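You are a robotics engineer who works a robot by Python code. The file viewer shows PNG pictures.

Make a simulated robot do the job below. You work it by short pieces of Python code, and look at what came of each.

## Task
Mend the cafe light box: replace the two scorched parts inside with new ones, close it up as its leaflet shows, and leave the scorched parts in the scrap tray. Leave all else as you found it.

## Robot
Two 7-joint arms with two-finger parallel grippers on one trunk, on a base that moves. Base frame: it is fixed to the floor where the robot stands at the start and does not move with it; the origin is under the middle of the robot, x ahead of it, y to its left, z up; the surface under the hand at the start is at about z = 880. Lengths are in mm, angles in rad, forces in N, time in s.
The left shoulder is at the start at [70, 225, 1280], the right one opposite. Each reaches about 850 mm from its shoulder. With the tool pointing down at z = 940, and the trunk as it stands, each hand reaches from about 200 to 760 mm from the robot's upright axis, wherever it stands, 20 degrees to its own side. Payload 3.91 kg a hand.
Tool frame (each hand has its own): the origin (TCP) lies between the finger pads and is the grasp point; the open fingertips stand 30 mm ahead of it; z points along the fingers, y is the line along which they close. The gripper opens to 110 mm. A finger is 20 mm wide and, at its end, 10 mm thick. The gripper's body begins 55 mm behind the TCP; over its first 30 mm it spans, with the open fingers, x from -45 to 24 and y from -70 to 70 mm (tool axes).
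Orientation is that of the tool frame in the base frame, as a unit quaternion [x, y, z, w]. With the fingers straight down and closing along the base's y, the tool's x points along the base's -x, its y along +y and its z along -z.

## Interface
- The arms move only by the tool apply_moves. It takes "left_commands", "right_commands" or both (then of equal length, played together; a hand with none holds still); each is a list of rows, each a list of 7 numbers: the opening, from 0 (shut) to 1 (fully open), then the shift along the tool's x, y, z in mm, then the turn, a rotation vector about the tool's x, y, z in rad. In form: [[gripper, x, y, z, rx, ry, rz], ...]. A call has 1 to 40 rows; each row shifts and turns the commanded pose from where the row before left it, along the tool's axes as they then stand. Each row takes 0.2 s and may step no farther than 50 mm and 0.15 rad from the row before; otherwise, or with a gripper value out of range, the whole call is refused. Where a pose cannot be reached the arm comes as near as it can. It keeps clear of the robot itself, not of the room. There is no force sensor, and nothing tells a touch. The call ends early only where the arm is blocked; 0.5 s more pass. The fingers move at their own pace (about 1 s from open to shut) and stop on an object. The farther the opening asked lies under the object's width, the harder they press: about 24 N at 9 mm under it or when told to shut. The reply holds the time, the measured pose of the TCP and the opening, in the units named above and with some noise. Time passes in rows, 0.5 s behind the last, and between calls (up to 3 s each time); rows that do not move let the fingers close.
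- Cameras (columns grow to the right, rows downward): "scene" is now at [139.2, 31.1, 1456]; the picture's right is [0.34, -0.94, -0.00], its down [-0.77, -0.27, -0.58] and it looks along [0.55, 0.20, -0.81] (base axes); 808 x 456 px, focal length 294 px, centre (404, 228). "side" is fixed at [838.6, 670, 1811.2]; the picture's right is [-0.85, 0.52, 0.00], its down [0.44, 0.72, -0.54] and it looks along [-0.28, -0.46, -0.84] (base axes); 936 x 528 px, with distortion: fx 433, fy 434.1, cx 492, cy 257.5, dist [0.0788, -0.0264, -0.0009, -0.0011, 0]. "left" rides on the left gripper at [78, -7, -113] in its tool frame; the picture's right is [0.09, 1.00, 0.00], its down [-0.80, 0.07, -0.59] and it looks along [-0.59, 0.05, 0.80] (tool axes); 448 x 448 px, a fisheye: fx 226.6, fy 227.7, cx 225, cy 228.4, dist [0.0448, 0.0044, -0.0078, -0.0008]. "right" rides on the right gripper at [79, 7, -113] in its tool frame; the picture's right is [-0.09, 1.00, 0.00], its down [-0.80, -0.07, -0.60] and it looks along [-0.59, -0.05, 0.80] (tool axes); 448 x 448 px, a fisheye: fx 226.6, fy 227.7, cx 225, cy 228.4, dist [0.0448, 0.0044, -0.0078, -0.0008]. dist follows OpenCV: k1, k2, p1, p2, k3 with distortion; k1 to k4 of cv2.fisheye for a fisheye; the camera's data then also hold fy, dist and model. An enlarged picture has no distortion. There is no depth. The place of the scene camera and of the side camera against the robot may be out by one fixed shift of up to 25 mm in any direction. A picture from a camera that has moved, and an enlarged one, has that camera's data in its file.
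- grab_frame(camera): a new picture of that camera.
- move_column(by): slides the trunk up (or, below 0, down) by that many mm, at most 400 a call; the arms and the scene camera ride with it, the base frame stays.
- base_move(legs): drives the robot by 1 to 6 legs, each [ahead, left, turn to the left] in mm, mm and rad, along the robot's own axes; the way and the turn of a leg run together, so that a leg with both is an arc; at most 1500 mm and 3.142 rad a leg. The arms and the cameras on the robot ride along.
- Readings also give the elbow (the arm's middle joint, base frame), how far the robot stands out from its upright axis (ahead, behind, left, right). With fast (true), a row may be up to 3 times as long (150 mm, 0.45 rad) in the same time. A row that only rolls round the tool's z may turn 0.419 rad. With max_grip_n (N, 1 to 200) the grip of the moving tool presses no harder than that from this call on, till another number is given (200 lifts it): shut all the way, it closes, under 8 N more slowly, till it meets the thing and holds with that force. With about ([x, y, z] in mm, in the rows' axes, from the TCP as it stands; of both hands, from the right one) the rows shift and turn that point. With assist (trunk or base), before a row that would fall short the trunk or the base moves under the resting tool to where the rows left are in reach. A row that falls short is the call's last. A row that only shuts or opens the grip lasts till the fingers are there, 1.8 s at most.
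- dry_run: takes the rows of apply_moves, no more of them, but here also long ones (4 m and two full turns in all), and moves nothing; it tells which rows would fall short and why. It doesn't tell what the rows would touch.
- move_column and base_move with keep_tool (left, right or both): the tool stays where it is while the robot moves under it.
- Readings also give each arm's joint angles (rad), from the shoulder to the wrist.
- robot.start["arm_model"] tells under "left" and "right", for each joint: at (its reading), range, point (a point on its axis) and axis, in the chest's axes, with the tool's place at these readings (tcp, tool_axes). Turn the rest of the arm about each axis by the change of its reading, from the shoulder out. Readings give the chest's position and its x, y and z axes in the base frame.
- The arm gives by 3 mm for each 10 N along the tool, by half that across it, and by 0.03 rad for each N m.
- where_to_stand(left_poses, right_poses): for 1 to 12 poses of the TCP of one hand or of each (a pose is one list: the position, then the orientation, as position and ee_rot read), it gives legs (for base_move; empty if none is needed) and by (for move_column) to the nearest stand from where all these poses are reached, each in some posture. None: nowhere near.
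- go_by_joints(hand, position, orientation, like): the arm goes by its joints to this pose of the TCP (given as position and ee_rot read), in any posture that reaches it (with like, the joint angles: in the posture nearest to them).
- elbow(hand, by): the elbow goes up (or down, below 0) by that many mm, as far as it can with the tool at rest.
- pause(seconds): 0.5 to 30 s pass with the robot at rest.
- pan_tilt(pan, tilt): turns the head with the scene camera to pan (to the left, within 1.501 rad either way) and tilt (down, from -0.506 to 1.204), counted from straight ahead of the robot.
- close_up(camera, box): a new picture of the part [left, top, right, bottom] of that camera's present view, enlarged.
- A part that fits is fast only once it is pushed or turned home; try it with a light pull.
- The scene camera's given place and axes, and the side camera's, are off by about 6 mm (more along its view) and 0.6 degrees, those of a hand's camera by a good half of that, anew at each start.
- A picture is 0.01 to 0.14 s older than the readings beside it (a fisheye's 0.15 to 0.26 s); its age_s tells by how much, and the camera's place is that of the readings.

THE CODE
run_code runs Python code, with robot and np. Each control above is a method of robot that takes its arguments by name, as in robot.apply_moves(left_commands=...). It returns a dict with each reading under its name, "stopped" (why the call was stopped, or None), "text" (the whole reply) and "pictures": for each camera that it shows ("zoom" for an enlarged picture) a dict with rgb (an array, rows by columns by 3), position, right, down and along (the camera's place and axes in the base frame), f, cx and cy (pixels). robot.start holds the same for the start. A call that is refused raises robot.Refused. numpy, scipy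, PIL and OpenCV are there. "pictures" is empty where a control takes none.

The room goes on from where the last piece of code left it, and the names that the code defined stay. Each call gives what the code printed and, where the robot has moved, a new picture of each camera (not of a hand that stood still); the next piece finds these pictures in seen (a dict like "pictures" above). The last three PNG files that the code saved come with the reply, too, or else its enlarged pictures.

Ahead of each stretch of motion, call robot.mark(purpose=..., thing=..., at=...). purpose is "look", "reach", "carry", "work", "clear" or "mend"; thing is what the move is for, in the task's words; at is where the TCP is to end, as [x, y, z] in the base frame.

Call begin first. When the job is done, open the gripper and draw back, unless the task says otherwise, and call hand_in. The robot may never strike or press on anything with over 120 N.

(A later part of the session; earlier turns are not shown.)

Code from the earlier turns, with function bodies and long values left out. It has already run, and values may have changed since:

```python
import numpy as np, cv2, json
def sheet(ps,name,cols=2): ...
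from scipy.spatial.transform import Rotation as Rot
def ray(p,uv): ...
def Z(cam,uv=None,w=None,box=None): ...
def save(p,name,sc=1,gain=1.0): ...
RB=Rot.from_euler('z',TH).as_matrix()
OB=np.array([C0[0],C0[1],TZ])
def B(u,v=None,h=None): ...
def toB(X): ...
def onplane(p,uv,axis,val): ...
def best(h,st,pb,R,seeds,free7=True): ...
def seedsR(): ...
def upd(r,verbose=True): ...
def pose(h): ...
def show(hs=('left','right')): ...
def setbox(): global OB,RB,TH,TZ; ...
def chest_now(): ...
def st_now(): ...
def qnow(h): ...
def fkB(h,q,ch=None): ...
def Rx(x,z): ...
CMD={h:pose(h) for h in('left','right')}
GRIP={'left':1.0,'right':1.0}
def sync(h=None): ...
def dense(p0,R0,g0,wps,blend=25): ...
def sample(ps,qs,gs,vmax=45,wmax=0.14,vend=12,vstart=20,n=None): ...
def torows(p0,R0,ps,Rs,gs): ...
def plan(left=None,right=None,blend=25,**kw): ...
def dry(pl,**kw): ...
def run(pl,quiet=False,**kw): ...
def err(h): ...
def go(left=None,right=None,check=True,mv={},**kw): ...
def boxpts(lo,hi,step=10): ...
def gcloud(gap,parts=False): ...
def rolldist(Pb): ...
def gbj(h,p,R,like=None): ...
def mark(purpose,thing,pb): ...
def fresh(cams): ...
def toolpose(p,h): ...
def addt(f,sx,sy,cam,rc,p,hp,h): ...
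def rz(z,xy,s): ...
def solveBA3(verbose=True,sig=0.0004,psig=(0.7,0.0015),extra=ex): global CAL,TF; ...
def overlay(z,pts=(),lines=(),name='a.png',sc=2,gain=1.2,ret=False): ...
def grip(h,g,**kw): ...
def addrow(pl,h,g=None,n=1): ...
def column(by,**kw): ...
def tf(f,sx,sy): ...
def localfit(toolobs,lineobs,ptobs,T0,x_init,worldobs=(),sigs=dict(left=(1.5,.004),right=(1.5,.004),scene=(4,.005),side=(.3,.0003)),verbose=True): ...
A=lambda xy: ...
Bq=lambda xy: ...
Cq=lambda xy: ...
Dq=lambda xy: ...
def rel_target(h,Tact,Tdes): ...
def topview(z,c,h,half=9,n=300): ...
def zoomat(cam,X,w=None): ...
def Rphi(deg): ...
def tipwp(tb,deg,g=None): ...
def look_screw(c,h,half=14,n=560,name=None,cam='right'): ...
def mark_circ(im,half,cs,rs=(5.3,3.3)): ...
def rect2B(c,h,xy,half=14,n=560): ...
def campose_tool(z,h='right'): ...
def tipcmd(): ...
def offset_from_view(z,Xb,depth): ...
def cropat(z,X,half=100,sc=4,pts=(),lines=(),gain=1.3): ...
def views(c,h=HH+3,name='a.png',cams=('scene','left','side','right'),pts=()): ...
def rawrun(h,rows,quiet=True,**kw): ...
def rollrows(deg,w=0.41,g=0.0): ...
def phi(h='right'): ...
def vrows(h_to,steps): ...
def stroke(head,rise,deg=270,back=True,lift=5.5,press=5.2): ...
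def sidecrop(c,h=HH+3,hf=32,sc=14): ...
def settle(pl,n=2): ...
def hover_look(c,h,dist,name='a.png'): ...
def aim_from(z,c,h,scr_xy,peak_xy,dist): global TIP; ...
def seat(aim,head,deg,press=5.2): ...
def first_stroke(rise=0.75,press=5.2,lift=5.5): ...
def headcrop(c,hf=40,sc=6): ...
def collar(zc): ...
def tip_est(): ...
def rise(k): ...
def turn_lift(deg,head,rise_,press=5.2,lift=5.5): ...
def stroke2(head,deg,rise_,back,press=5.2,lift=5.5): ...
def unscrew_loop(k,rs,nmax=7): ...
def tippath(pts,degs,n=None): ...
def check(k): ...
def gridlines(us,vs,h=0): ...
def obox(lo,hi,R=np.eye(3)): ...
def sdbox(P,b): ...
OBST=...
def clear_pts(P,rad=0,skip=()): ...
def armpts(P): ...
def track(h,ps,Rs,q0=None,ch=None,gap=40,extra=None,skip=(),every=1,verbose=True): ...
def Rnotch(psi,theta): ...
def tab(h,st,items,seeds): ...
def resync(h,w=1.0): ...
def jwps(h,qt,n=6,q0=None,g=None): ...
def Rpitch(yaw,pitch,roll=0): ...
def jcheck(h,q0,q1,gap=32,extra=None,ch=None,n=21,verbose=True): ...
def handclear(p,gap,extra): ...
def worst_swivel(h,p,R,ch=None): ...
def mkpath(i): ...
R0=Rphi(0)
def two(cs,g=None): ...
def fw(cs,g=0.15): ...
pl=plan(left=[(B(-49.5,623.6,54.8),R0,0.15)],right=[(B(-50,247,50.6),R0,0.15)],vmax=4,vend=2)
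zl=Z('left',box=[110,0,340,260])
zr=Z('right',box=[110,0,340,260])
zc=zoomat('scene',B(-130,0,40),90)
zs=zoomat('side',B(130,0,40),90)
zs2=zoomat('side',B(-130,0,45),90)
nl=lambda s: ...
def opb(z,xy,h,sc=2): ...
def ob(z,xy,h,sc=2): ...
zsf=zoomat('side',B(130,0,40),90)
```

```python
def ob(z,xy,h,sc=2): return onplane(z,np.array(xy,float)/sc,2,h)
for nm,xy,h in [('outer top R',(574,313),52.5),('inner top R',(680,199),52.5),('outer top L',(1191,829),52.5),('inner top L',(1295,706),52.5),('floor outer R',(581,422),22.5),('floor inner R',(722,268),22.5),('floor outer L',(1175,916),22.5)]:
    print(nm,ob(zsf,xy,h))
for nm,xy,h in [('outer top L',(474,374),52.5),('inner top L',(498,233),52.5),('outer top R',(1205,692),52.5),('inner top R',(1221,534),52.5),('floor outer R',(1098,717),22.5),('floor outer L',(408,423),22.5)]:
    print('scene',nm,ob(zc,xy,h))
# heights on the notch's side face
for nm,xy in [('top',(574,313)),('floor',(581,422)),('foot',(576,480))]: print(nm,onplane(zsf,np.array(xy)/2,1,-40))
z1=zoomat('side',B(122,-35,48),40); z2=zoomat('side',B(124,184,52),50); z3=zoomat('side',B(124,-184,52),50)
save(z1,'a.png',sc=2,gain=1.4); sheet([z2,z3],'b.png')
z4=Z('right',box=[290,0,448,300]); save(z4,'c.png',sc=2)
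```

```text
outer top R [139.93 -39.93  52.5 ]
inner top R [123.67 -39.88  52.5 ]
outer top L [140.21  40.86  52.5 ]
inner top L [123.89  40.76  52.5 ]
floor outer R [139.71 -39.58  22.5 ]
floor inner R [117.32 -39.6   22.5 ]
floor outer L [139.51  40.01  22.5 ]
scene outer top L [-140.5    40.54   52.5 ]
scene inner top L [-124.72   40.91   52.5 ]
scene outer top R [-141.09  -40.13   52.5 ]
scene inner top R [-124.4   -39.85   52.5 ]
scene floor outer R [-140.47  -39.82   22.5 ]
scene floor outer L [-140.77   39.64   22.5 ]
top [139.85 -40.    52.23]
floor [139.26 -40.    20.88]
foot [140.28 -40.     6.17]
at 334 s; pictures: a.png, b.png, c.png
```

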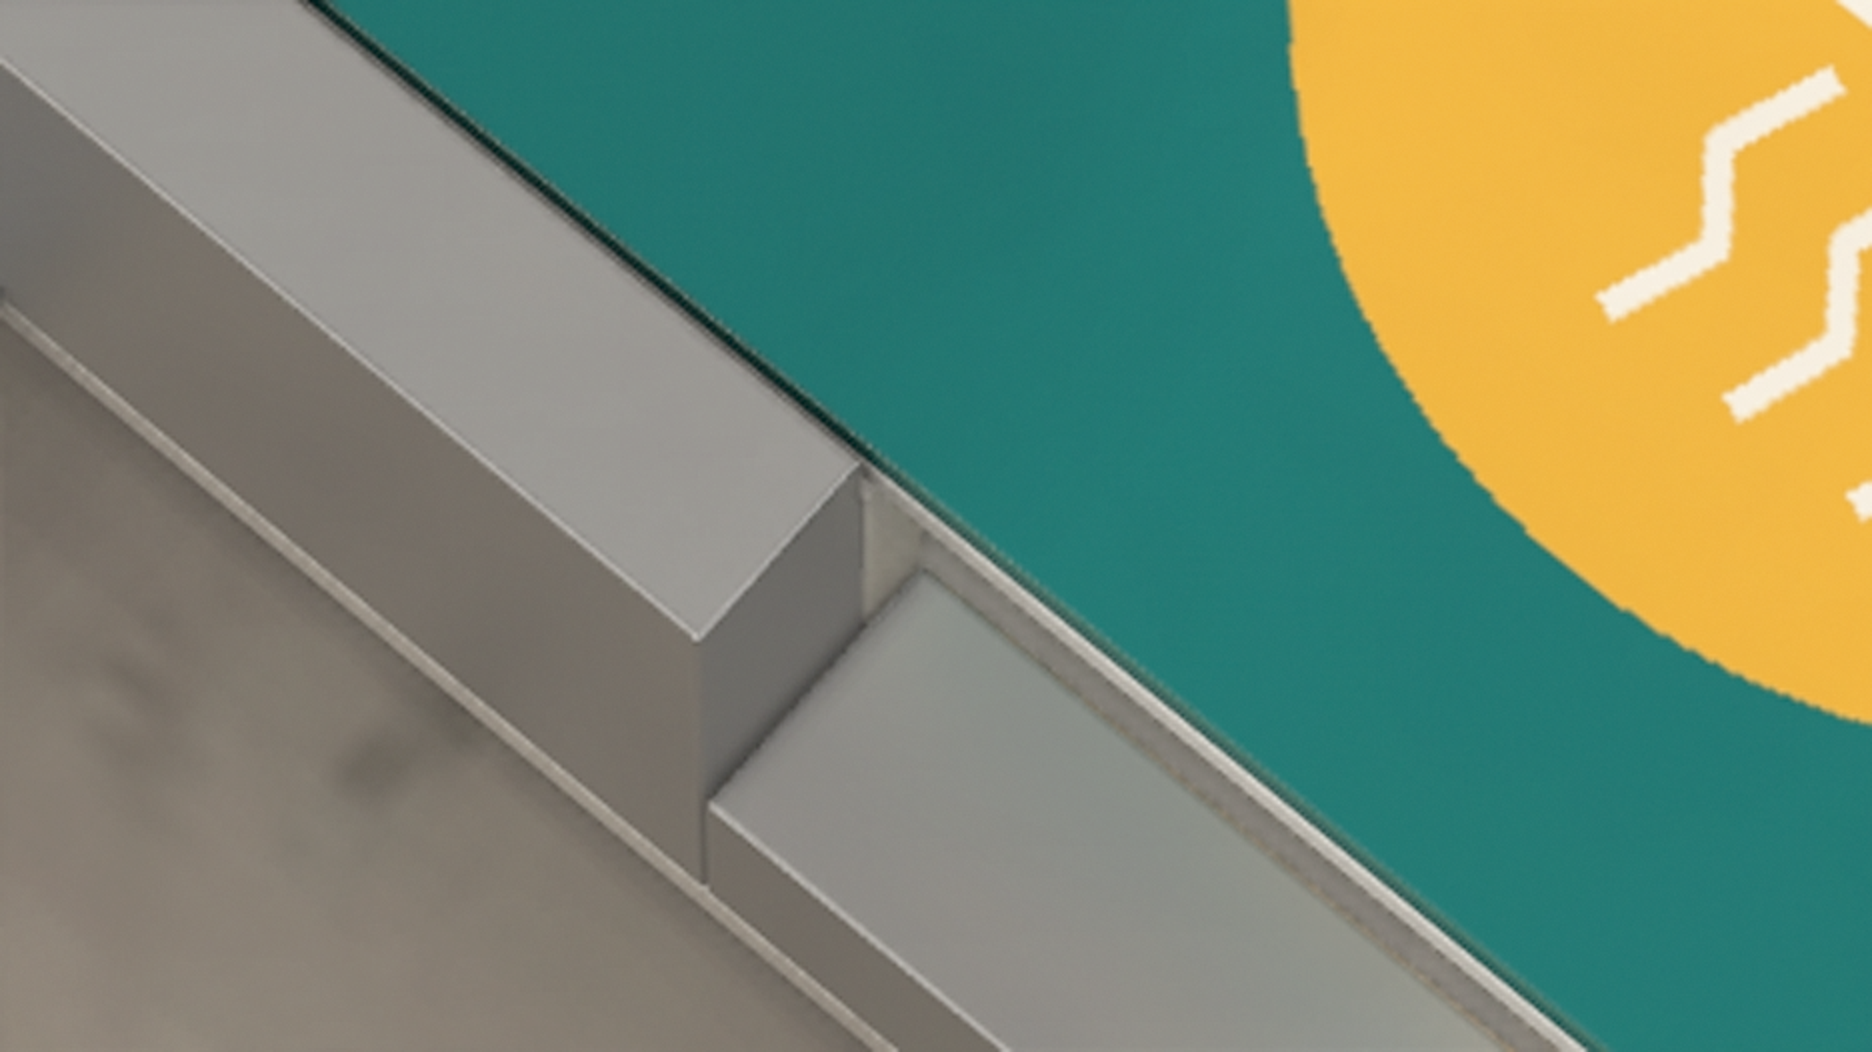

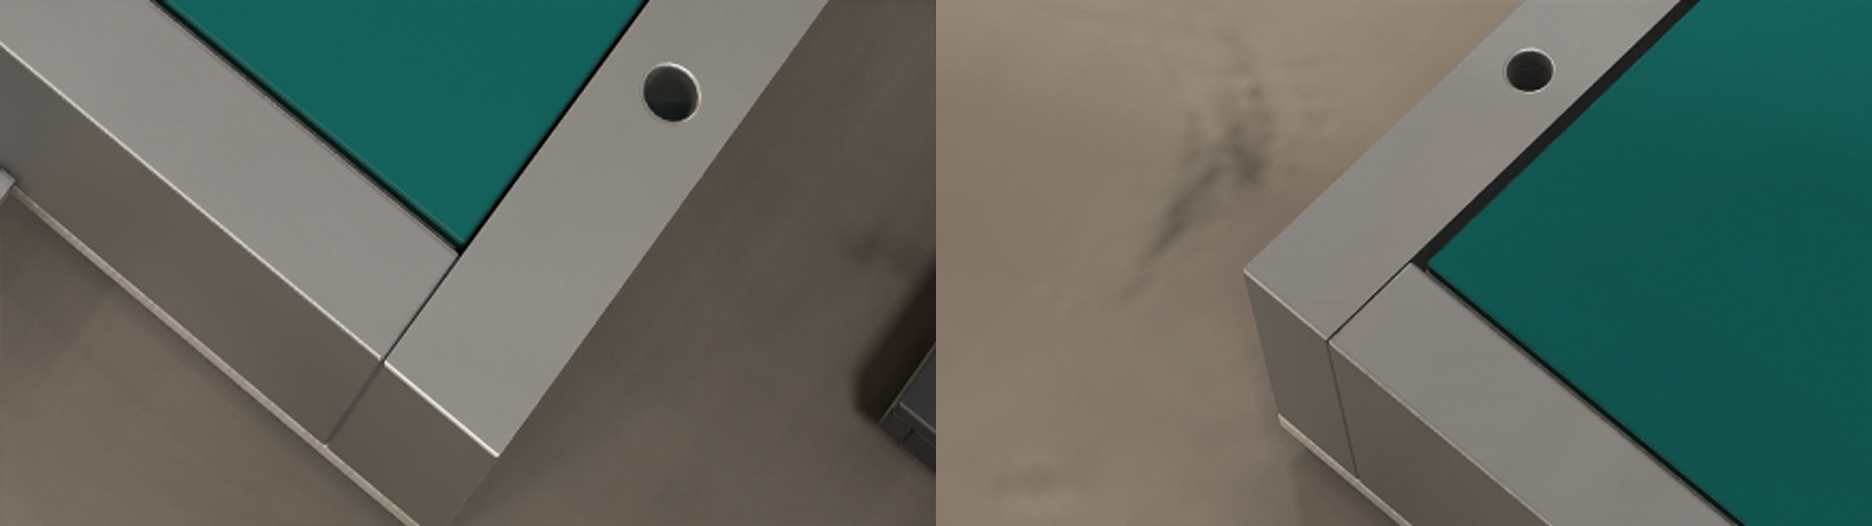

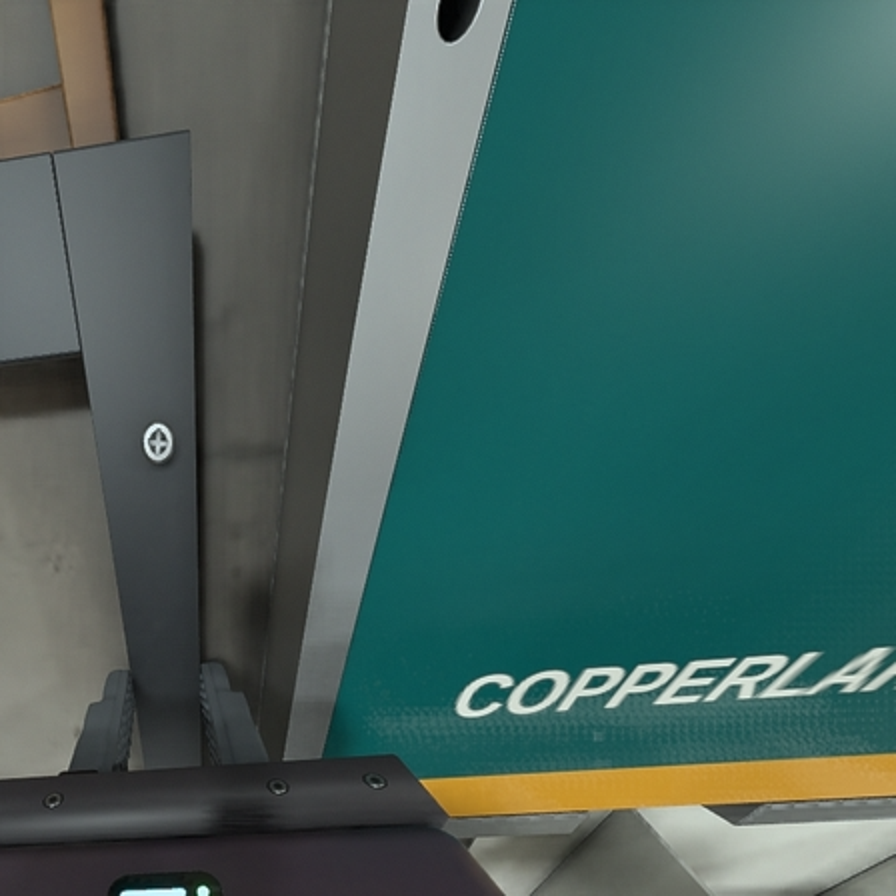

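```python
st=st_now(); print(st)
OBST['frame']=(np.array([-49.,439.,19.5]),np.eye(3),np.array([144,204.4,10.]))
def notch_pose(psi,th,gap,tu=-112,tv=6,top=43.0):
    R=Rnotch(np.radians(psi),np.radians(th))
    h=top-(tu+122.5)*np.tan(np.radians(th))+gap/2/np.cos(np.radians(th))
    return np.array([tu,tv,h]),R
SEEDN=[np.array([-0.05,0.1,-1.35,1.4,0.75,0,-1.3]),np.array([0.5,0.3,-1.6,1.6,0.9,0.3,-1.0]),qnow('left')]
for psi,th,gap in [(-30,12,25),(-30,8,45),(-30,6,55),(-25,8,45),(-25,6,55),(-25,5,70)]:
    pb,R=notch_pose(psi,th,gap)
    G=gcloud(gap,True)
    cl={k:clear_pts((pb+(RB.T@R@v.T).T),skip=('box',)) for k,v in G.items()}
    print(psi,th,gap,pb.round(1),cl)
    for tz in (1300,1350,1400,1440):
        s=list(st); s[3]=tz
        o=best('left',tuple(s),pb,R,SEEDN,True)
        print('   ',tz,o)
```

```text
[-406.79,  388.77,  432.49],
       [-406.65,  388.64,  221.53],
       [-336.14,  136.89,  106.23],
       [-272.97,  101.01,   87.68],
       [-226.37,   73.5 ,   77.79]]))
    1440 (0.42439812509550373, array([-0.01,  0.02, -1.36,  1.12,  0.77,  0.17, -1.13]), array([[-400.77,  310.74,  562.12],
       [-404.57,  380.64,  562.12],
       [-405.02,  382.71,  472.12],
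       [-400.81,  368.36,  261.69],
       [-335.82,  133.46,  112.57],
       [-272.97,  101.01,   87.68],
       [-226.37,   73.51,   77.79]]))
-30 8 45 [-112.     6.    64.2] {'fingers': (25, 'table'), 'body': (13, 'lbase'), 'cam': (38, 'blue'), 'wrist': (14, 'blue')}
    1300 (0.5667241467095477, array([-0.08,  0.17, -1.32,  1.71,  0.74, -0.07, -1.49]), array([[-400.77,  310.74,  422.12],
       [-404.57,  380.64,  422.12],
       [-411.83,  395.11,  333.57],
       [-423.05,  410.12,  123.44],
       [-339.61,  138.78,   91.  ],
       [-274.96,  101.  ,   87.06],
       [-227.79,   73.5 ,   80.44]]))
    1350 (0.5398076513049631, array([-0.06,  0.14, -1.32,  1.53,  0.74,  0.04, -1.39]), array([[-400.77,  310.74,  472.12],
       [-404.57,  380.64,  472.12],
       [-410.68,  392.77,  383.13],
       [-419.17,  402.25,  172.55],
       [-339.07,  138.07,   98.86],
       [-274.96,  101.  ,   87.06],
       [-227.79,   73.5 ,   80.44]]))
    1400 (0.48575558578755157, array([-0.04,  0.08, -1.33,  1.32,  0.75,  0.15, -1.28]), array([[-400.77,  310.74,  522.12],
       [-404.57,  380.64,  522.12],
       [-408.71,  388.04,  432.5 ],
       [-412.64,  386.32,  221.58],
       [-338.65,  135.44,  106.58],
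       [-274.96,  101.01,   87.06],
       [-227.79,   73.5 ,   80.45]]))
    1440 (0.41591466392374804, array([-0.03,  0.01, -1.32,  1.11,  0.77,  0.25, -1.19]), array([[-400.77,  310.74,  562.12],
       [-404.57,  380.64,  562.12],
       [-407.11,  381.84,  472.14],
       [-407.17,  365.61,  261.8 ],
       [-338.3 ,  131.56,  113.08],
       [-274.95,  101.01,   87.07],
       [-227.79,   73.51,   80.45]]))
-30 6 55 [-112.     6.    69.5] {'fingers': (26, 'table'), 'body': (16, 'lbase'), 'cam': (40, 'blue'), 'wrist': (14, 'blue')}
    1300 (0.56537974422645, array([-0.08,  0.16, -1.32,  1.71,  0.74, -0.03, -1.51]), array([[-400.77,  310.74,  422.12],
       [-404.57,  380.64,  422.12],
       [-412.37,  394.96,  333.59],
       [-424.8 ,  409.65,  123.5 ],
       [-340.38,  138.63,   90.92],
       [-275.65,  101.  ,   86.66],
       [-228.28,   73.5 ,   81.7 ]]))
    1350 (0.5374300102081697, array([-0.07,  0.14, -1.31,  1.53,  0.74,  0.07, -1.41]), array([[-400.77,  310.74,  472.12],
       [-404.57,  380.64,  472.12],
       [-411.35,  392.53,  383.14],
       [-421.31,  401.46,  172.6 ],
       [-339.91,  137.69,   98.84],
       [-275.65,  101.  ,   86.66],
       [-228.28,   73.5 ,   81.7 ]]))
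    1400 (0.4823706866213746, array([-0.05,  0.08, -1.32,  1.32,  0.75,  0.18, -1.31]), array([[-400.77,  310.74,  522.12],
       [-404.57,  380.64,  522.12],
       [-409.51,  387.69,  432.51],
       [-415.13,  385.21,  221.64],
       [-339.54,  134.82,  106.63],
       [-275.65,  101.01,   86.67],
       [-228.28,   73.5 ,   81.7 ]]))
    1440 (0.41161595540355295, array([-0.04,  0.01, -1.31,  1.11,  0.77,  0.28, -1.22]), array([[-400.77,  310.74,  562.12],
       [-404.57,  380.64,  562.12],
       [-408.02,  381.4 ,  472.17],
       [-409.91,  364.24,  261.91],
       [-339.17,  130.72,  113.24],
       [-275.65,  101.01,   86.67],
       [-228.28,   73.51,   81.7 ]]))
-25 8 45 [-112.     6.    64.2] {'fingers': (25, 'table'), 'body': (12, 'lbase'), 'cam': (31, 'blue'), 'wrist': (16, 'blue')}
    1300 (0.49645938579266397, array([-0.13,  0.1 , -1.3 ,  1.67,  0.81, -0.03, -1.56]), array([[-400.77,  310.74,  422.12],
       [-404.57,  380.64,  422.12],
       [-416.55,  388.58,  333.25],
       [-438.42,  388.29,  123.43],
       [-350.13,  118.03,   95.05],
       [-282.54,   86.3 ,   88.13],
       [-233.17,   63.06,   81.2 ]]))
    1350 (0.4731675665049531, array([-0.11,  0.07, -1.3 ,  1.49,  0.81,  0.06, -1.44]), array([[-400.77,  310.74,  472.12],
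       [-404.57,  380.64,  472.12],
       [-414.69,  386.58,  382.87],
       [-432.13,  381.62,  172.68],
       [-349.32,  117.43,  102.07],
       [-282.54,   86.3 ,   88.13],
       [-233.17,   63.06,   81.2 ]]))
    1400 (0.4208732368212017, array([-0.09,  0.02, -1.3 ,  1.27,  0.83,  0.16, -1.32]), array([[-400.77,  310.74,  522.12],
       [-404.57,  380.64,  522.12],
       [-412.1 ,  382.01,  432.42],
       [-423.44,  366.33,  222.35],
       [-348.61,  114.89,  109.12],
       [-282.53,   86.31,   88.13],
       [-233.17,   63.06,   81.2 ]]))
    1440 (0.34977577698223544, array([-0.07, -0.05, -1.3 ,  1.06,  0.84,  0.26, -1.21]), array([[-400.77,  310.74,  562.12],
       [-404.57,  380.64,  562.12],
       [-409.97,  375.72,  472.39],
       [-416.11,  345.43,  263.71],
       [-347.94,  110.99,  115.28],
       [-282.53,   86.31,   88.13],
       [-233.17,   63.06,   81.21]]))
-25 6 55 [-112.     6.    69.5] {'fingers': (26, 'table'), 'body': (16, 'lbase'), 'cam': (33, 'blue'), 'wrist': (17, 'blue')}
    1300 (0.4956391115553716, array([-0.14,  0.09, -1.3 ,  1.67,  0.81,  0.  , -1.58]), array([[-400.77,  310.74,  422.12],
       [-404.57,  380.64,  422.12],
       [-417.  ,  388.48,  333.31],
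       [-439.86,  387.99,  123.59],
       [-350.82,  118.02,   94.72],
       [-283.27,   86.3 ,   87.46],
       [-233.69,   63.06,   82.26]]))
    1350 (0.4708095708008341, array([-0.12,  0.07, -1.29,  1.49,  0.81,  0.1 , -1.46]), array([[-400.77,  310.74,  472.12],
       [-404.57,  380.64,  472.12],
       [-415.31,  386.34,  382.92],
       [-434.09,  380.84,  172.87],
       [-350.09,  117.13,  101.85],
       [-283.26,   86.3 ,   87.46],
       [-233.69,   63.06,   82.27]]))
    1400 (0.4169571107085472, array([-0.09,  0.02, -1.29,  1.27,  0.82,  0.2 , -1.34]), array([[-400.77,  310.74,  522.12],
       [-404.57,  380.64,  522.12],
       [-412.89,  381.62,  432.49],
       [-425.87,  365.07,  222.58],
       [-349.42,  114.27,  109.04],
       [-283.26,   86.31,   87.47],
       [-233.69,   63.06,   82.27]]))
    1440 (0.34438587084479955, array([-0.08, -0.06, -1.28,  1.06,  0.84,  0.3 , -1.24]), array([[-400.77,  310.74,  562.12],
       [-404.57,  380.64,  562.12],
       [-410.91,  375.19,  472.49],
       [-418.93,  343.76,  264.03],
       [-348.68,  110.07,  115.38],
       [-283.26,   86.31,   87.47],
       [-233.69,   63.07,   82.27]]))
-25 5 70 [-112.     6.    77.2] {'fingers': (26, 'table'), 'body': (22, 'lbase'), 'cam': (38, 'blue'), 'wrist': (22, 'blue')}
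    1300 (0.49646264581922, array([-0.14,  0.1 , -1.3 ,  1.68,  0.81,  0.01, -1.6 ]), array([[-400.77,  310.74,  422.12],
       [-404.57,  380.64,  422.12],
       [-417.29,  388.54,  333.35],
       [-440.84,  388.18,  123.71],
       [-351.16,  118.04,   98.82],
       [-283.55,   86.3 ,   92.14],
       [-233.89,   63.06,   87.81]]))
    1350 (0.4734486414495487, array([-0.12,  0.07, -1.29,  1.51,  0.81,  0.11, -1.48]), array([[-400.77,  310.74,  472.12],
       [-404.57,  380.64,  472.12],
       [-415.79,  386.55,  383.  ],
       [-435.64,  381.57,  173.03],
       [-350.46,  117.19,  106.02],
       [-283.55,   86.3 ,   92.14],
       [-233.89,   63.06,   87.81]]))
    1400 (0.42213813900703373, array([-0.1 ,  0.02, -1.29,  1.29,  0.82,  0.21, -1.36]), array([[-400.77,  310.74,  522.12],
       [-404.57,  380.64,  522.12],
       [-413.48,  382.05,  432.55],
       [-427.8 ,  366.55,  222.65],
       [-349.81,  114.39,  113.24],
       [-283.55,   86.3 ,   92.14],
       [-233.89,   63.06,   87.81]]))
    1440 (0.35288512707834574, array([-0.08, -0.05, -1.28,  1.09,  0.84,  0.31, -1.26]), array([[-400.77,  310.74,  562.12],
       [-404.57,  380.64,  562.12],
       [-411.54,  375.92,  472.49],
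       [-420.96,  346.21,  263.84],
       [-349.11,  110.31,  119.52],
       [-283.55,   86.31,   92.15],
       [-233.89,   63.06,   87.81]]))
at 334 s; pictures: none, as the robot has not moved
```

```python
PSI,THN,GAPN=-27,6.0,65
PN,RN=notch_pose(PSI,THN,GAPN,tu=-111,tv=5,top=42.8); zN=RB.T@RN[:,2]; print(PN,zN,RB.T@RN)
zh=zN.copy()
PRE=PN-62*zN; gN=GAPN/110
print('pre',PRE)
from scipy.spatial.transform import Slerp
sl=Slerp([0,1],Rot.from_matrix([R0,RN]))
WL=[(B(-49.5,624,105),R0,0.42),(B(-120,450,170),sl(0.45).as_matrix(),gN),(B(-195,190,150),sl(0.92).as_matrix(),gN),(B(*(PN-78*zN+[0,8,16])),RN,gN),(B(*PRE),RN,gN)]
WR=[(B(-50,248,105),R0,0.42),(B(-50,200,200),R0,0.42),(B(-45,-70,240),R0,0.42)]
pl=plan(left=WL,right=WR,blend=40,vmax=42,vend=8)
print(len(pl['left']['rows'])); dry(pl)
o=track('left',pl['left']['ps'],pl['left']['Rs'],gap=GAPN,every=1)
pl2=plan(left=WL+[(B(*PN),RN,gN),(B(*(PN+[0,0,55])),RN,gN),(B(*(PN+[-20,445,55])),RN,gN)],right=WR,blend=20); print(len(pl2['left']['rows'])); dry(pl2)
```

```text
[-111.      5.     74.27] [ 0.89 -0.45 -0.09] [[ 0.45  0.1   0.89]
 [ 0.89  0.   -0.45]
 [-0.05  0.99 -0.09]]
pre [-165.94   33.15   80.04]
20
dry 20 rows: every row is in reach
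0 0.0 0.53 [ 1.38  1.14 -2.03  1.41 -0.94  0.01 -1.33] [-278.  656.  515.] arm (183, 'frame') hand (21, 'frame')
1 0.0 0.49 [ 1.39  1.25 -1.94  1.55 -0.97  0.   -1.28] [-308.  668.  523.] arm (213, 'frame') hand (49, 'frame')
2 0.0 0.56 [ 1.35  1.36 -1.88  1.69 -0.91  0.02 -1.2 ] [-337.  676.  526.] arm (222, 'frame') hand (56, 'frame')
3 0.0 0.65 [ 1.29  1.45 -1.83  1.82 -0.81  0.03 -1.12] [-365.  681.  530.] arm (227, 'frame') hand (63, 'frame')
4 0.0 0.57 [ 1.22  1.53 -1.8   1.94 -0.69  0.04 -1.05] [-389.  684.  536.] arm (230, 'frame') hand (70, 'frame')
5 0.0 0.46 [ 1.15  1.61 -1.8   2.05 -0.53  0.04 -0.99] [-410.  684.  543.] arm (231, 'frame') hand (78, 'frame')
6 0.0 0.37 [ 1.08  1.66 -1.81  2.14 -0.35  0.03 -0.94] [-425.  683.  549.] arm (228, 'frame') hand (85, 'frame')
7 0.0 0.29 [ 0.96  1.66 -1.84  2.22 -0.12 -0.01 -0.93] [-425.  683.  549.] arm (218, 'frame') hand (86, 'frame')
8 0.0 0.26 [ 0.82  1.59 -1.87  2.26  0.13 -0.07 -0.95] [-410.  684.  537.] arm (205, 'frame') hand (83, 'frame')
9 0.0 0.25 [ 0.65  1.47 -1.87  2.27  0.39 -0.12 -1.01] [-392.  681.  508.] arm (192, 'frame') hand (79, 'frame')
10 0.0 0.27 [ 0.49  1.32 -1.86  2.24  0.63 -0.14 -1.1 ] [-378.  671.  466.] arm (181, 'rail2') hand (77, 'frame')
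11 0.0 0.33 [ 0.32  1.15 -1.81  2.19  0.82 -0.12 -1.18] [-375.  650.  415.] arm (170, 'table') hand (74, 'box')
12 0.0 0.41 [ 0.14  0.97 -1.72  2.1   0.94 -0.06 -1.26] [-390.  620.  365.] arm (150, 'table') hand (56, 'box')
13 0.0 0.49 [-0.02  0.79 -1.6   1.99  0.97  0.03 -1.31] [-416.  581.  325.] arm (120, 'rail1') hand (49, 'box')
14 0.0 0.53 [-0.12  0.62 -1.5   1.87  0.94  0.09 -1.35] [-439.  540.  297.] arm (96, 'rail1') hand (39, 'box')
15 0.0 0.57 [-0.18  0.47 -1.42  1.73  0.89  0.15 -1.37] [-454.  497.  278.] arm (79, 'rail1') hand (25, 'box')
16 0.0 0.61 [-0.22  0.33 -1.36  1.6   0.86  0.22 -1.39] [-464.  457.  267.] arm (65, 'blue') hand (14, 'box')
17 0.0 0.62 [-0.24  0.22 -1.31  1.48  0.82  0.28 -1.39] [-469.  425.  261.] arm (51, 'blue') hand (6, 'box')
18 0.0 0.55 [-0.24  0.14 -1.27  1.39  0.8   0.32 -1.39] [-469.  404.  259.] arm (38, 'blue') hand (-1, 'box')
19 0.0 0.51 [-0.24  0.11 -1.25  1.34  0.78  0.34 -1.39] [-467.  393.  258.] arm (29, 'blue') hand (-7, 'box')
31
dry 31 rows: every row is in reach
at 334 s; pictures: scene, side
```

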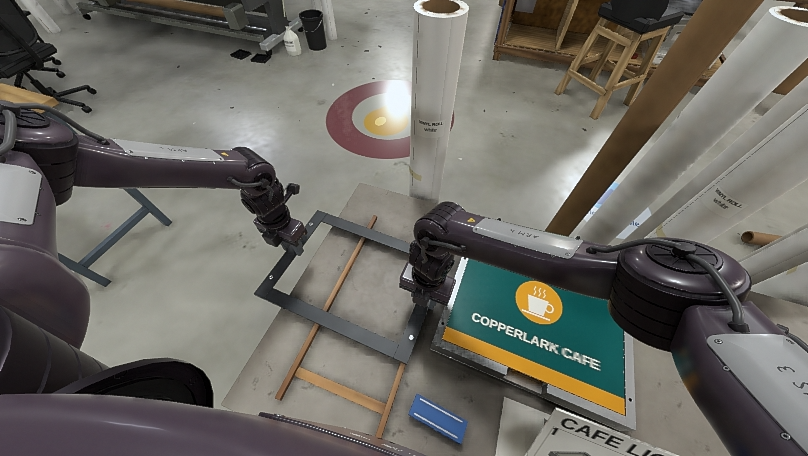

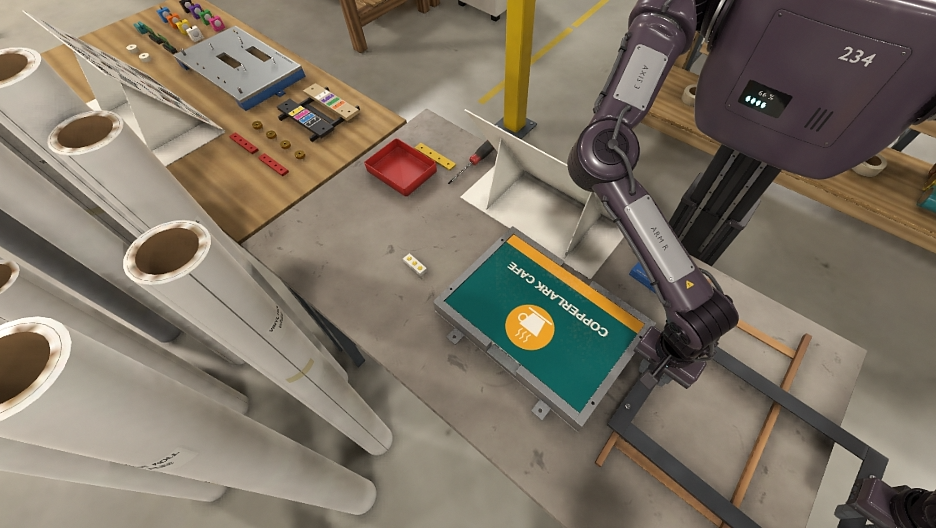

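```python
OBST['box']=(np.array([0,0,26.25]),np.eye(3),np.array([140.,200.,26.25]))
PRE=PN-80*zN
WL=[(B(-49.5,624,105),R0,0.42),(B(-110,470,175),sl(0.42).as_matrix(),gN),(B(-200,200,165),sl(0.92).as_matrix(),gN),(B(-198,70,104),RN,gN),(B(*PRE),RN,gN)]
pl=plan(left=WL,right=WR,blend=40,vmax=42,vend=8)
print(len(pl['left']['rows'])); dry(pl)
G=gcloud(GAPN,True)
for p,R in list(zip(pl['left']['ps'],pl['left']['Rs']))[10:]:
    print(toB(p).round(0),{k:clear_pts(toB(p)+(RB.T@R@v.T).T) for k,v in G.items()})
for d in (60,40,20,0):
    print(d,{k:clear_pts(PN-d*zN+(RB.T@RN@v.T).T,skip=('box',) if k=='fingers' else ()) for k,v in G.items()})
o=track('right',pl['right']['ps'],pl['right']['Rs'],gap=46,every=3)
print([toB(p).round(0) for p in pl['right']['ps'][:4]],[toB(p).round(0) for p in pl['left']['ps'][:4]], np.round(pl['left']['gs'][:5],2))
```

```text
20
dry 20 rows: every row is in reach
[-163.  311.  169.] {'fingers': (87, 'frame'), 'body': (119, 'frame'), 'cam': (167, 'frame'), 'wrist': (160, 'frame')}
[-176.  272.  168.] {'fingers': (87, 'frame'), 'body': (112, 'frame'), 'cam': (155, 'frame'), 'wrist': (155, 'frame')}
[-189.  234.  166.] {'fingers': (77, 'box'), 'body': (107, 'frame'), 'cam': (143, 'frame'), 'wrist': (148, 'rail1')}
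[-198.  195.  160.] {'fingers': (69, 'box'), 'body': (89, 'blue'), 'cam': (128, 'frame'), 'wrist': (122, 'blue')}
[-199.  157.  145.] {'fingers': (57, 'box'), 'body': (72, 'blue'), 'cam': (109, 'frame'), 'wrist': (94, 'blue')}
[-199.  120.  128.] {'fingers': (44, 'box'), 'body': (52, 'blue'), 'cam': (86, 'blue'), 'wrist': (73, 'blue')}
[-197.   89.  112.] {'fingers': (34, 'box'), 'body': (35, 'blue'), 'cam': (65, 'blue'), 'wrist': (55, 'blue')}
[-193.   65.   99.] {'fingers': (26, 'box'), 'body': (20, 'blue'), 'cam': (48, 'blue'), 'wrist': (40, 'blue')}
[-187.   50.   88.] {'fingers': (19, 'blue'), 'body': (10, 'blue'), 'cam': (38, 'blue'), 'wrist': (28, 'blue')}
[-182.   41.   82.] {'fingers': (14, 'box'), 'body': (4, 'blue'), 'cam': (32, 'blue'), 'wrist': (22, 'blue')}
60 {'fingers': (29, 'lbase'), 'body': (4, 'blue'), 'cam': (32, 'blue'), 'wrist': (21, 'blue')}
40 {'fingers': (29, 'lbase'), 'body': (4, 'blue'), 'cam': (32, 'blue'), 'wrist': (20, 'blue')}
20 {'fingers': (27, 'table'), 'body': (19, 'blue'), 'cam': (27, 'box'), 'wrist': (21, 'blue')}
0 {'fingers': (26, 'table'), 'body': (12, 'box'), 'cam': (9, 'box'), 'wrist': (21, 'blue')}
0 0.0 0.32 [ 1.25 -0.08 -1.93  1.17 -1.14 -0.17 -0.24] [-99.  -7. 450.] arm (150, 'box') hand (6, 'frame')
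3 0.0 0.36 [ 1.51 -0.04 -2.03  1.43 -1.11  0.   -0.04] [-80. -21. 525.] arm (210, 'board') hand (51, 'box')
6 0.0 0.41 [ 1.75  0.1  -2.08  1.69 -1.06  0.12  0.07] [-79. -61. 597.] arm (201, 'board') hand (113, 'box')
9 0.0 0.42 [ 1.84  0.33 -2.13  1.89 -1.04  0.1  -0.  ] [ -90. -131.  618.] arm (171, 'board') hand (130, 'box')
12 0.0 0.38 [ 1.88  0.59 -2.16  2.01 -1.09  0.06 -0.16] [-118. -205.  619.] arm (161, 'board') hand (115, 'board')
15 0.0 0.32 [ 1.91  0.82 -2.18  2.07 -1.15  0.04 -0.33] [-157. -263.  614.] arm (167, 'board') hand (115, 'board')
18 0.0 0.28 [ 1.94  0.95 -2.19  2.08 -1.19  0.04 -0.45] [-184. -290.  609.] arm (170, 'board') hand (116, 'board')
19 0.0 0.27 [ 1.95  0.97 -2.2   2.08 -1.2   0.04 -0.47] [-189. -295.  608.] arm (171, 'board') hand (116, 'board')
[array([-50., 247.,  65.]), array([-50., 247.,  85.]), array([-50., 242., 110.]), array([-50., 233., 134.])] [array([-50., 624.,  81.]), array([-57., 606., 112.]), array([-67., 578., 126.]), array([-78., 551., 138.])] [0.29 0.44 0.47 0.5  0.53]
at 334 s; pictures: scene, side
```

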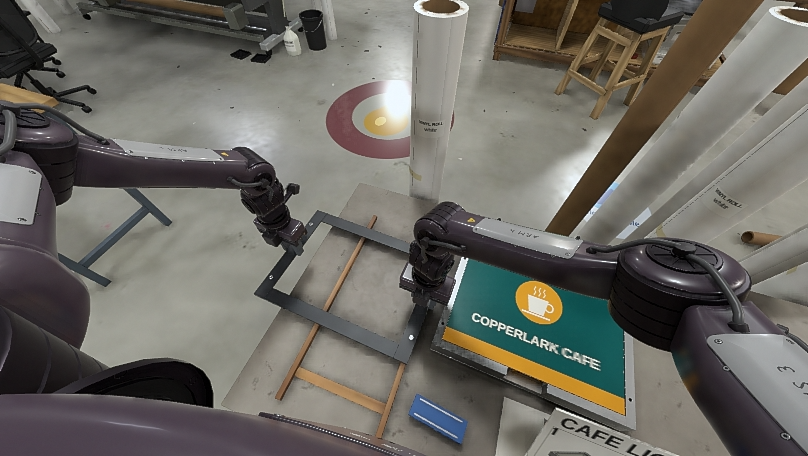

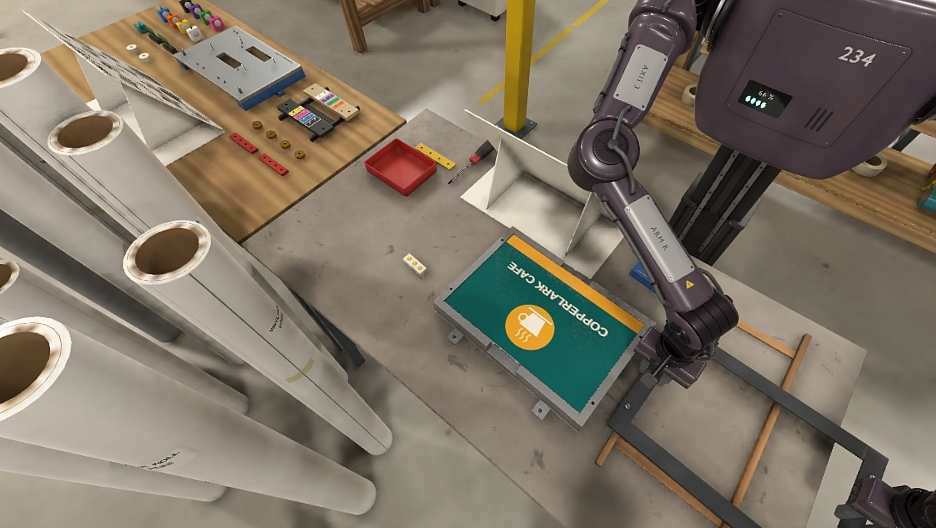

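```python
PSI,THN,GAPN=-27,7.7,80
PN,RN=notch_pose(PSI,THN,GAPN,tu=-112,tv=5,top=42.8); zN=RB.T@RN[:,2]; gN=GAPN/110; PRE=PN-80*zN
sl=Slerp([0,1],Rot.from_matrix([R0,RN]))
G=gcloud(GAPN,True)
for d in (80,60,40,20,0):
    print(d,(PN-d*zN).round(1),{k:clear_pts(PN-d*zN+(RB.T@RN@v.T).T,skip=('box',) if k=='fingers' else ()) for k,v in G.items()})
WL=[(B(-49.5,625,112),R0,0.42),(B(-110,470,175),sl(0.42).as_matrix(),gN),(B(-200,200,170),sl(0.92).as_matrix(),gN),(B(-198,70,112),RN,gN),(B(*PRE),RN,gN)]
WR=[(B(-50,248,112),R0,0.42),(B(-50,190,200),R0,0.42),(B(-30,-80,235),R0,0.42)]
GRIP['left']=GRIP['right']=0.42
pl=plan(left=WL,right=WR,blend=30,vmax=42,vend=8); settle(pl,1)
GRIP['left']=GRIP['right']=0.15
if dry(pl):
    mark('clear','frame',(-49.5,625,112))
    r=robot.apply_moves(left_commands=[[0.42,0,0,0,0,0,0]],right_commands=[[0.42,0,0,0,0,0,0]]); upd(r); GRIP['left']=GRIP['right']=0.42
    show()
    mark('reach','graphic and diffuser',PN)
    run(pl)
```

```text
80 [-182.6   41.3   91.3] {'fingers': (18, 'blue'), 'body': (15, 'blue'), 'cam': (43, 'blue'), 'wrist': (31, 'board')}
60 [-165.    32.2   88.9] {'fingers': (30, 'blue'), 'body': (15, 'blue'), 'cam': (43, 'blue'), 'wrist': (28, 'board')}
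40 [-147.3   23.2   86.5] {'fingers': (30, 'lbase'), 'body': (15, 'blue'), 'cam': (43, 'blue'), 'wrist': (28, 'board')}
20 [-129.7   14.1   84.1] {'fingers': (28, 'table'), 'body': (21, 'blue'), 'cam': (30, 'box'), 'wrist': (28, 'board')}
0 [-112.     5.    81.7] {'fingers': (25, 'table'), 'body': (15, 'box'), 'cam': (13, 'box'), 'wrist': (32, 'blue')}
dry 21 rows: every row is in reach
left tcp [-47.3  622.02  55.62] z [ 0.  0. -1.] x [ 1.   -0.01  0.  ] gap 45.9 q [ 1.4   1.07 -2.16  1.37 -0.83  0.05 -1.29] elbow [-265.  644.  517.]
right tcp [-51.01 247.24  51.82] z [ 0.  0. -1.] x [ 1. -0.  0.] gap 45.9 q [ 1.18 -0.08 -1.89  1.12 -1.15 -0.23 -0.3 ] elbow [-110.  -13.  433.]
base [-462.18  151.7 ] 0.054 chest [52.1, 385.0, 1430.1] t 335.5
left err (array([-0.1,  0.3,  1.6]), array([-2.3, -1.7, -4.2]))
right err (array([-1.4, -0.9,  0.7]), array([ 1.7, -2.3, -1.7]))
left tcp [-182.74   41.61   92.92] z [ 0.88 -0.46 -0.12] x [ 0.45  0.89 -0.06] gap 80.1 q [ 0.06  0.2  -1.75  1.4   1.19  0.   -1.15] elbow [-392.  420.  249.]
right tcp [-31.43 -80.88 235.72] z [ 0.  0. -1.] x [ 1. -0.  0.] gap 45.9 q [ 1.86  0.99 -2.08  2.02 -1.27  0.03 -0.53] elbow [-192. -302.  584.]
base [-462.18  151.7 ] 0.054 chest [50.2, 378.1, 1422.6] t 340.7
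at 341 s; pictures: scene, right, left, side
```

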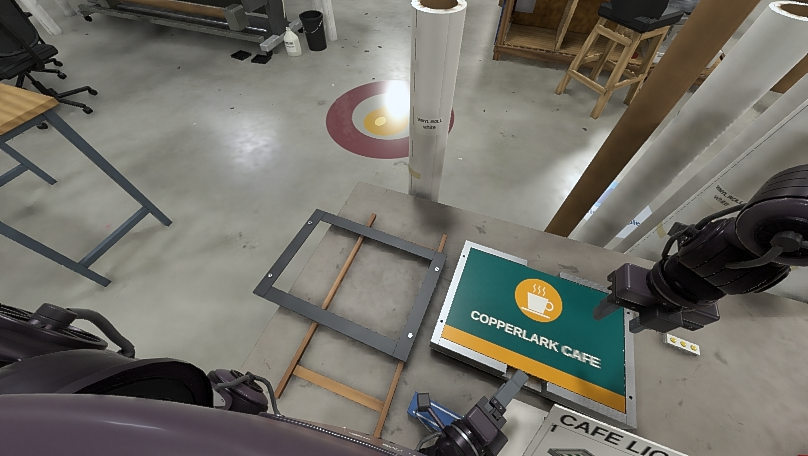

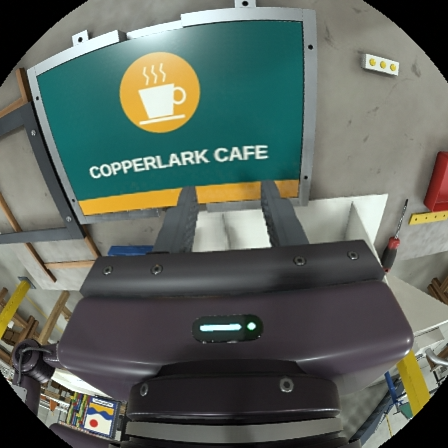

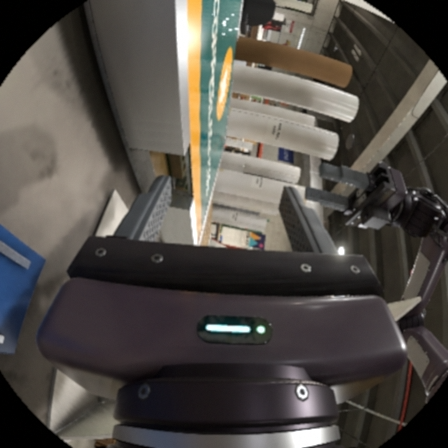

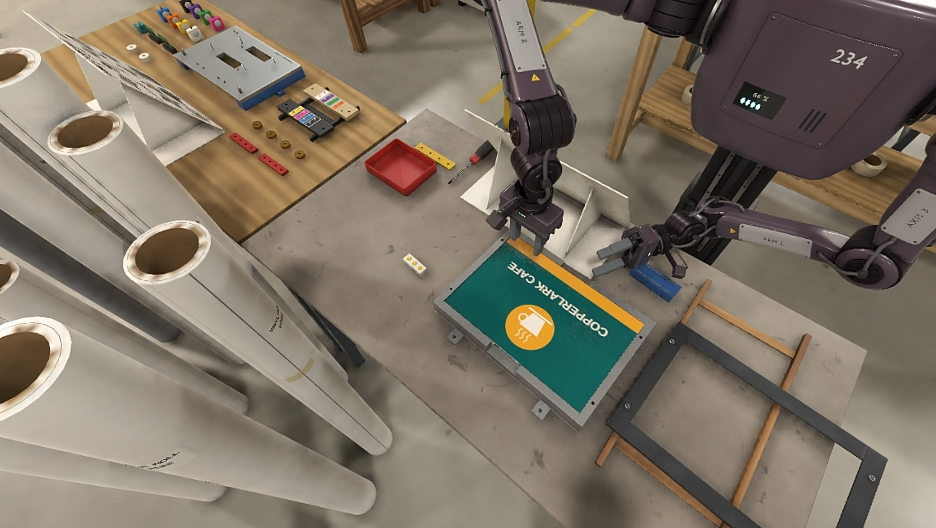

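```python
zl=Z('left',box=[120,120,240,240])
NL=[[B(-140,80,52.5),B(-140,40,52.5),B(-140,40,22),B(-140,-40,22),B(-140,-40,52.5),B(-140,-120,52.5)],[B(-124,80,52.5),B(-124,40,52.5),B(-140,40,52.5)],[B(-122.5,40,47.3),B(-122.5,-40,47.3),B(-122.5,-40,52.3),B(-122.5,40,52.3)],[B(-140,80,0),B(-140,-80,0)],[B(-140,-40,22),B(-118,-40,22),B(-118,40,22)],[B(-140,-40,52.5),B(-124,-40,52.5),B(-124,-40,22)]]
p,R=toolpose(zl); print(toB(p),RB.T@R)
fl=[[p+R@np.array(x) for x in [(10.5,-40,-20),(10.5,-40,30),(-10.5,-40,30),(-10.5,-40,-20)]],[p+R@np.array(x) for x in [(10.5,-40,30),(10.5,-50,30),(10.5,-50,8),(10.5,-55,8),(10.5,-55,-20)]]]
overlay(zl,lines=NL+fl,name='a.png',sc=2,gain=1.8)
zc=zoomat('scene',B(-140,10,50),110); save(zc,'b.png',sc=1.5,gain=1.3)
REF_SHEETS=dict(side=Z('side',box=[410,210,660,440]),right=Z('right',box=[20,0,330,240]),rfull=fresh(['right'])[0]['right'])
save(REF_SHEETS['right'],'c.png',sc=2)
```

```text
Traceback (most recent call last):
  File "code108", line 3, in <module>
    p,R=toolpose(zl); print(toB(p),RB.T@R)
        ~~~~~~~~^^^^
TypeError: toolpose() missing 1 required positional argument: 'h'
at 341 s; pictures: 858_zoom.png
```

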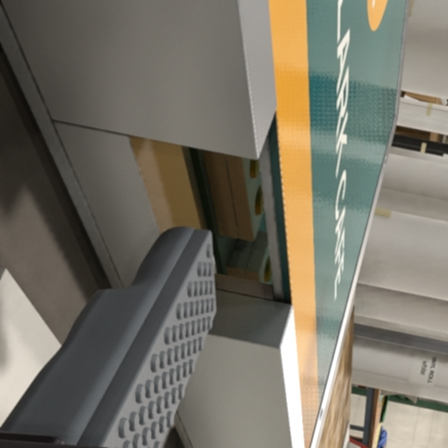

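```python
pl_=robot.grab_frame(camera='left')['pictures']['left']
p,R=toolpose(pl_,'left'); print(toB(p),RB.T@R, toB(pose('left')[0]))
fl=[[p+R@np.array(x) for x in [(10.5,-40,-20),(10.5,-40,30),(-10.5,-40,30),(-10.5,-40,-20)]],[p+R@np.array(x) for x in [(10.5,-40,30),(10.5,-50,30),(10.5,-50,8),(10.5,-55,8),(10.5,-55,-20)]]]
zl=Z('left',box=[120,120,240,240])
overlay(zl,lines=NL+fl,name='a.png',sc=2,gain=1.8)
zc=zoomat('scene',B(-140,10,50),110); save(zc,'b.png',sc=1.5,gain=1.3)
REF_SHEETS=dict(side=Z('side',box=[410,210,660,440]),right=Z('right',box=[20,0,330,240]),rfull=fresh(['right'])[0]['right'])
zi=Z('left',box=[155,140,205,210]); save(zi,'c.png',sc=2,gain=3)
```

```text
[-181.58   43.15   92.24] [[ 0.45  0.13  0.88]
 [ 0.89  0.   -0.46]
 [-0.06  0.99 -0.12]] [-182.74   41.61   92.92]
at 341 s; pictures: a.png, b.png, c.png
```

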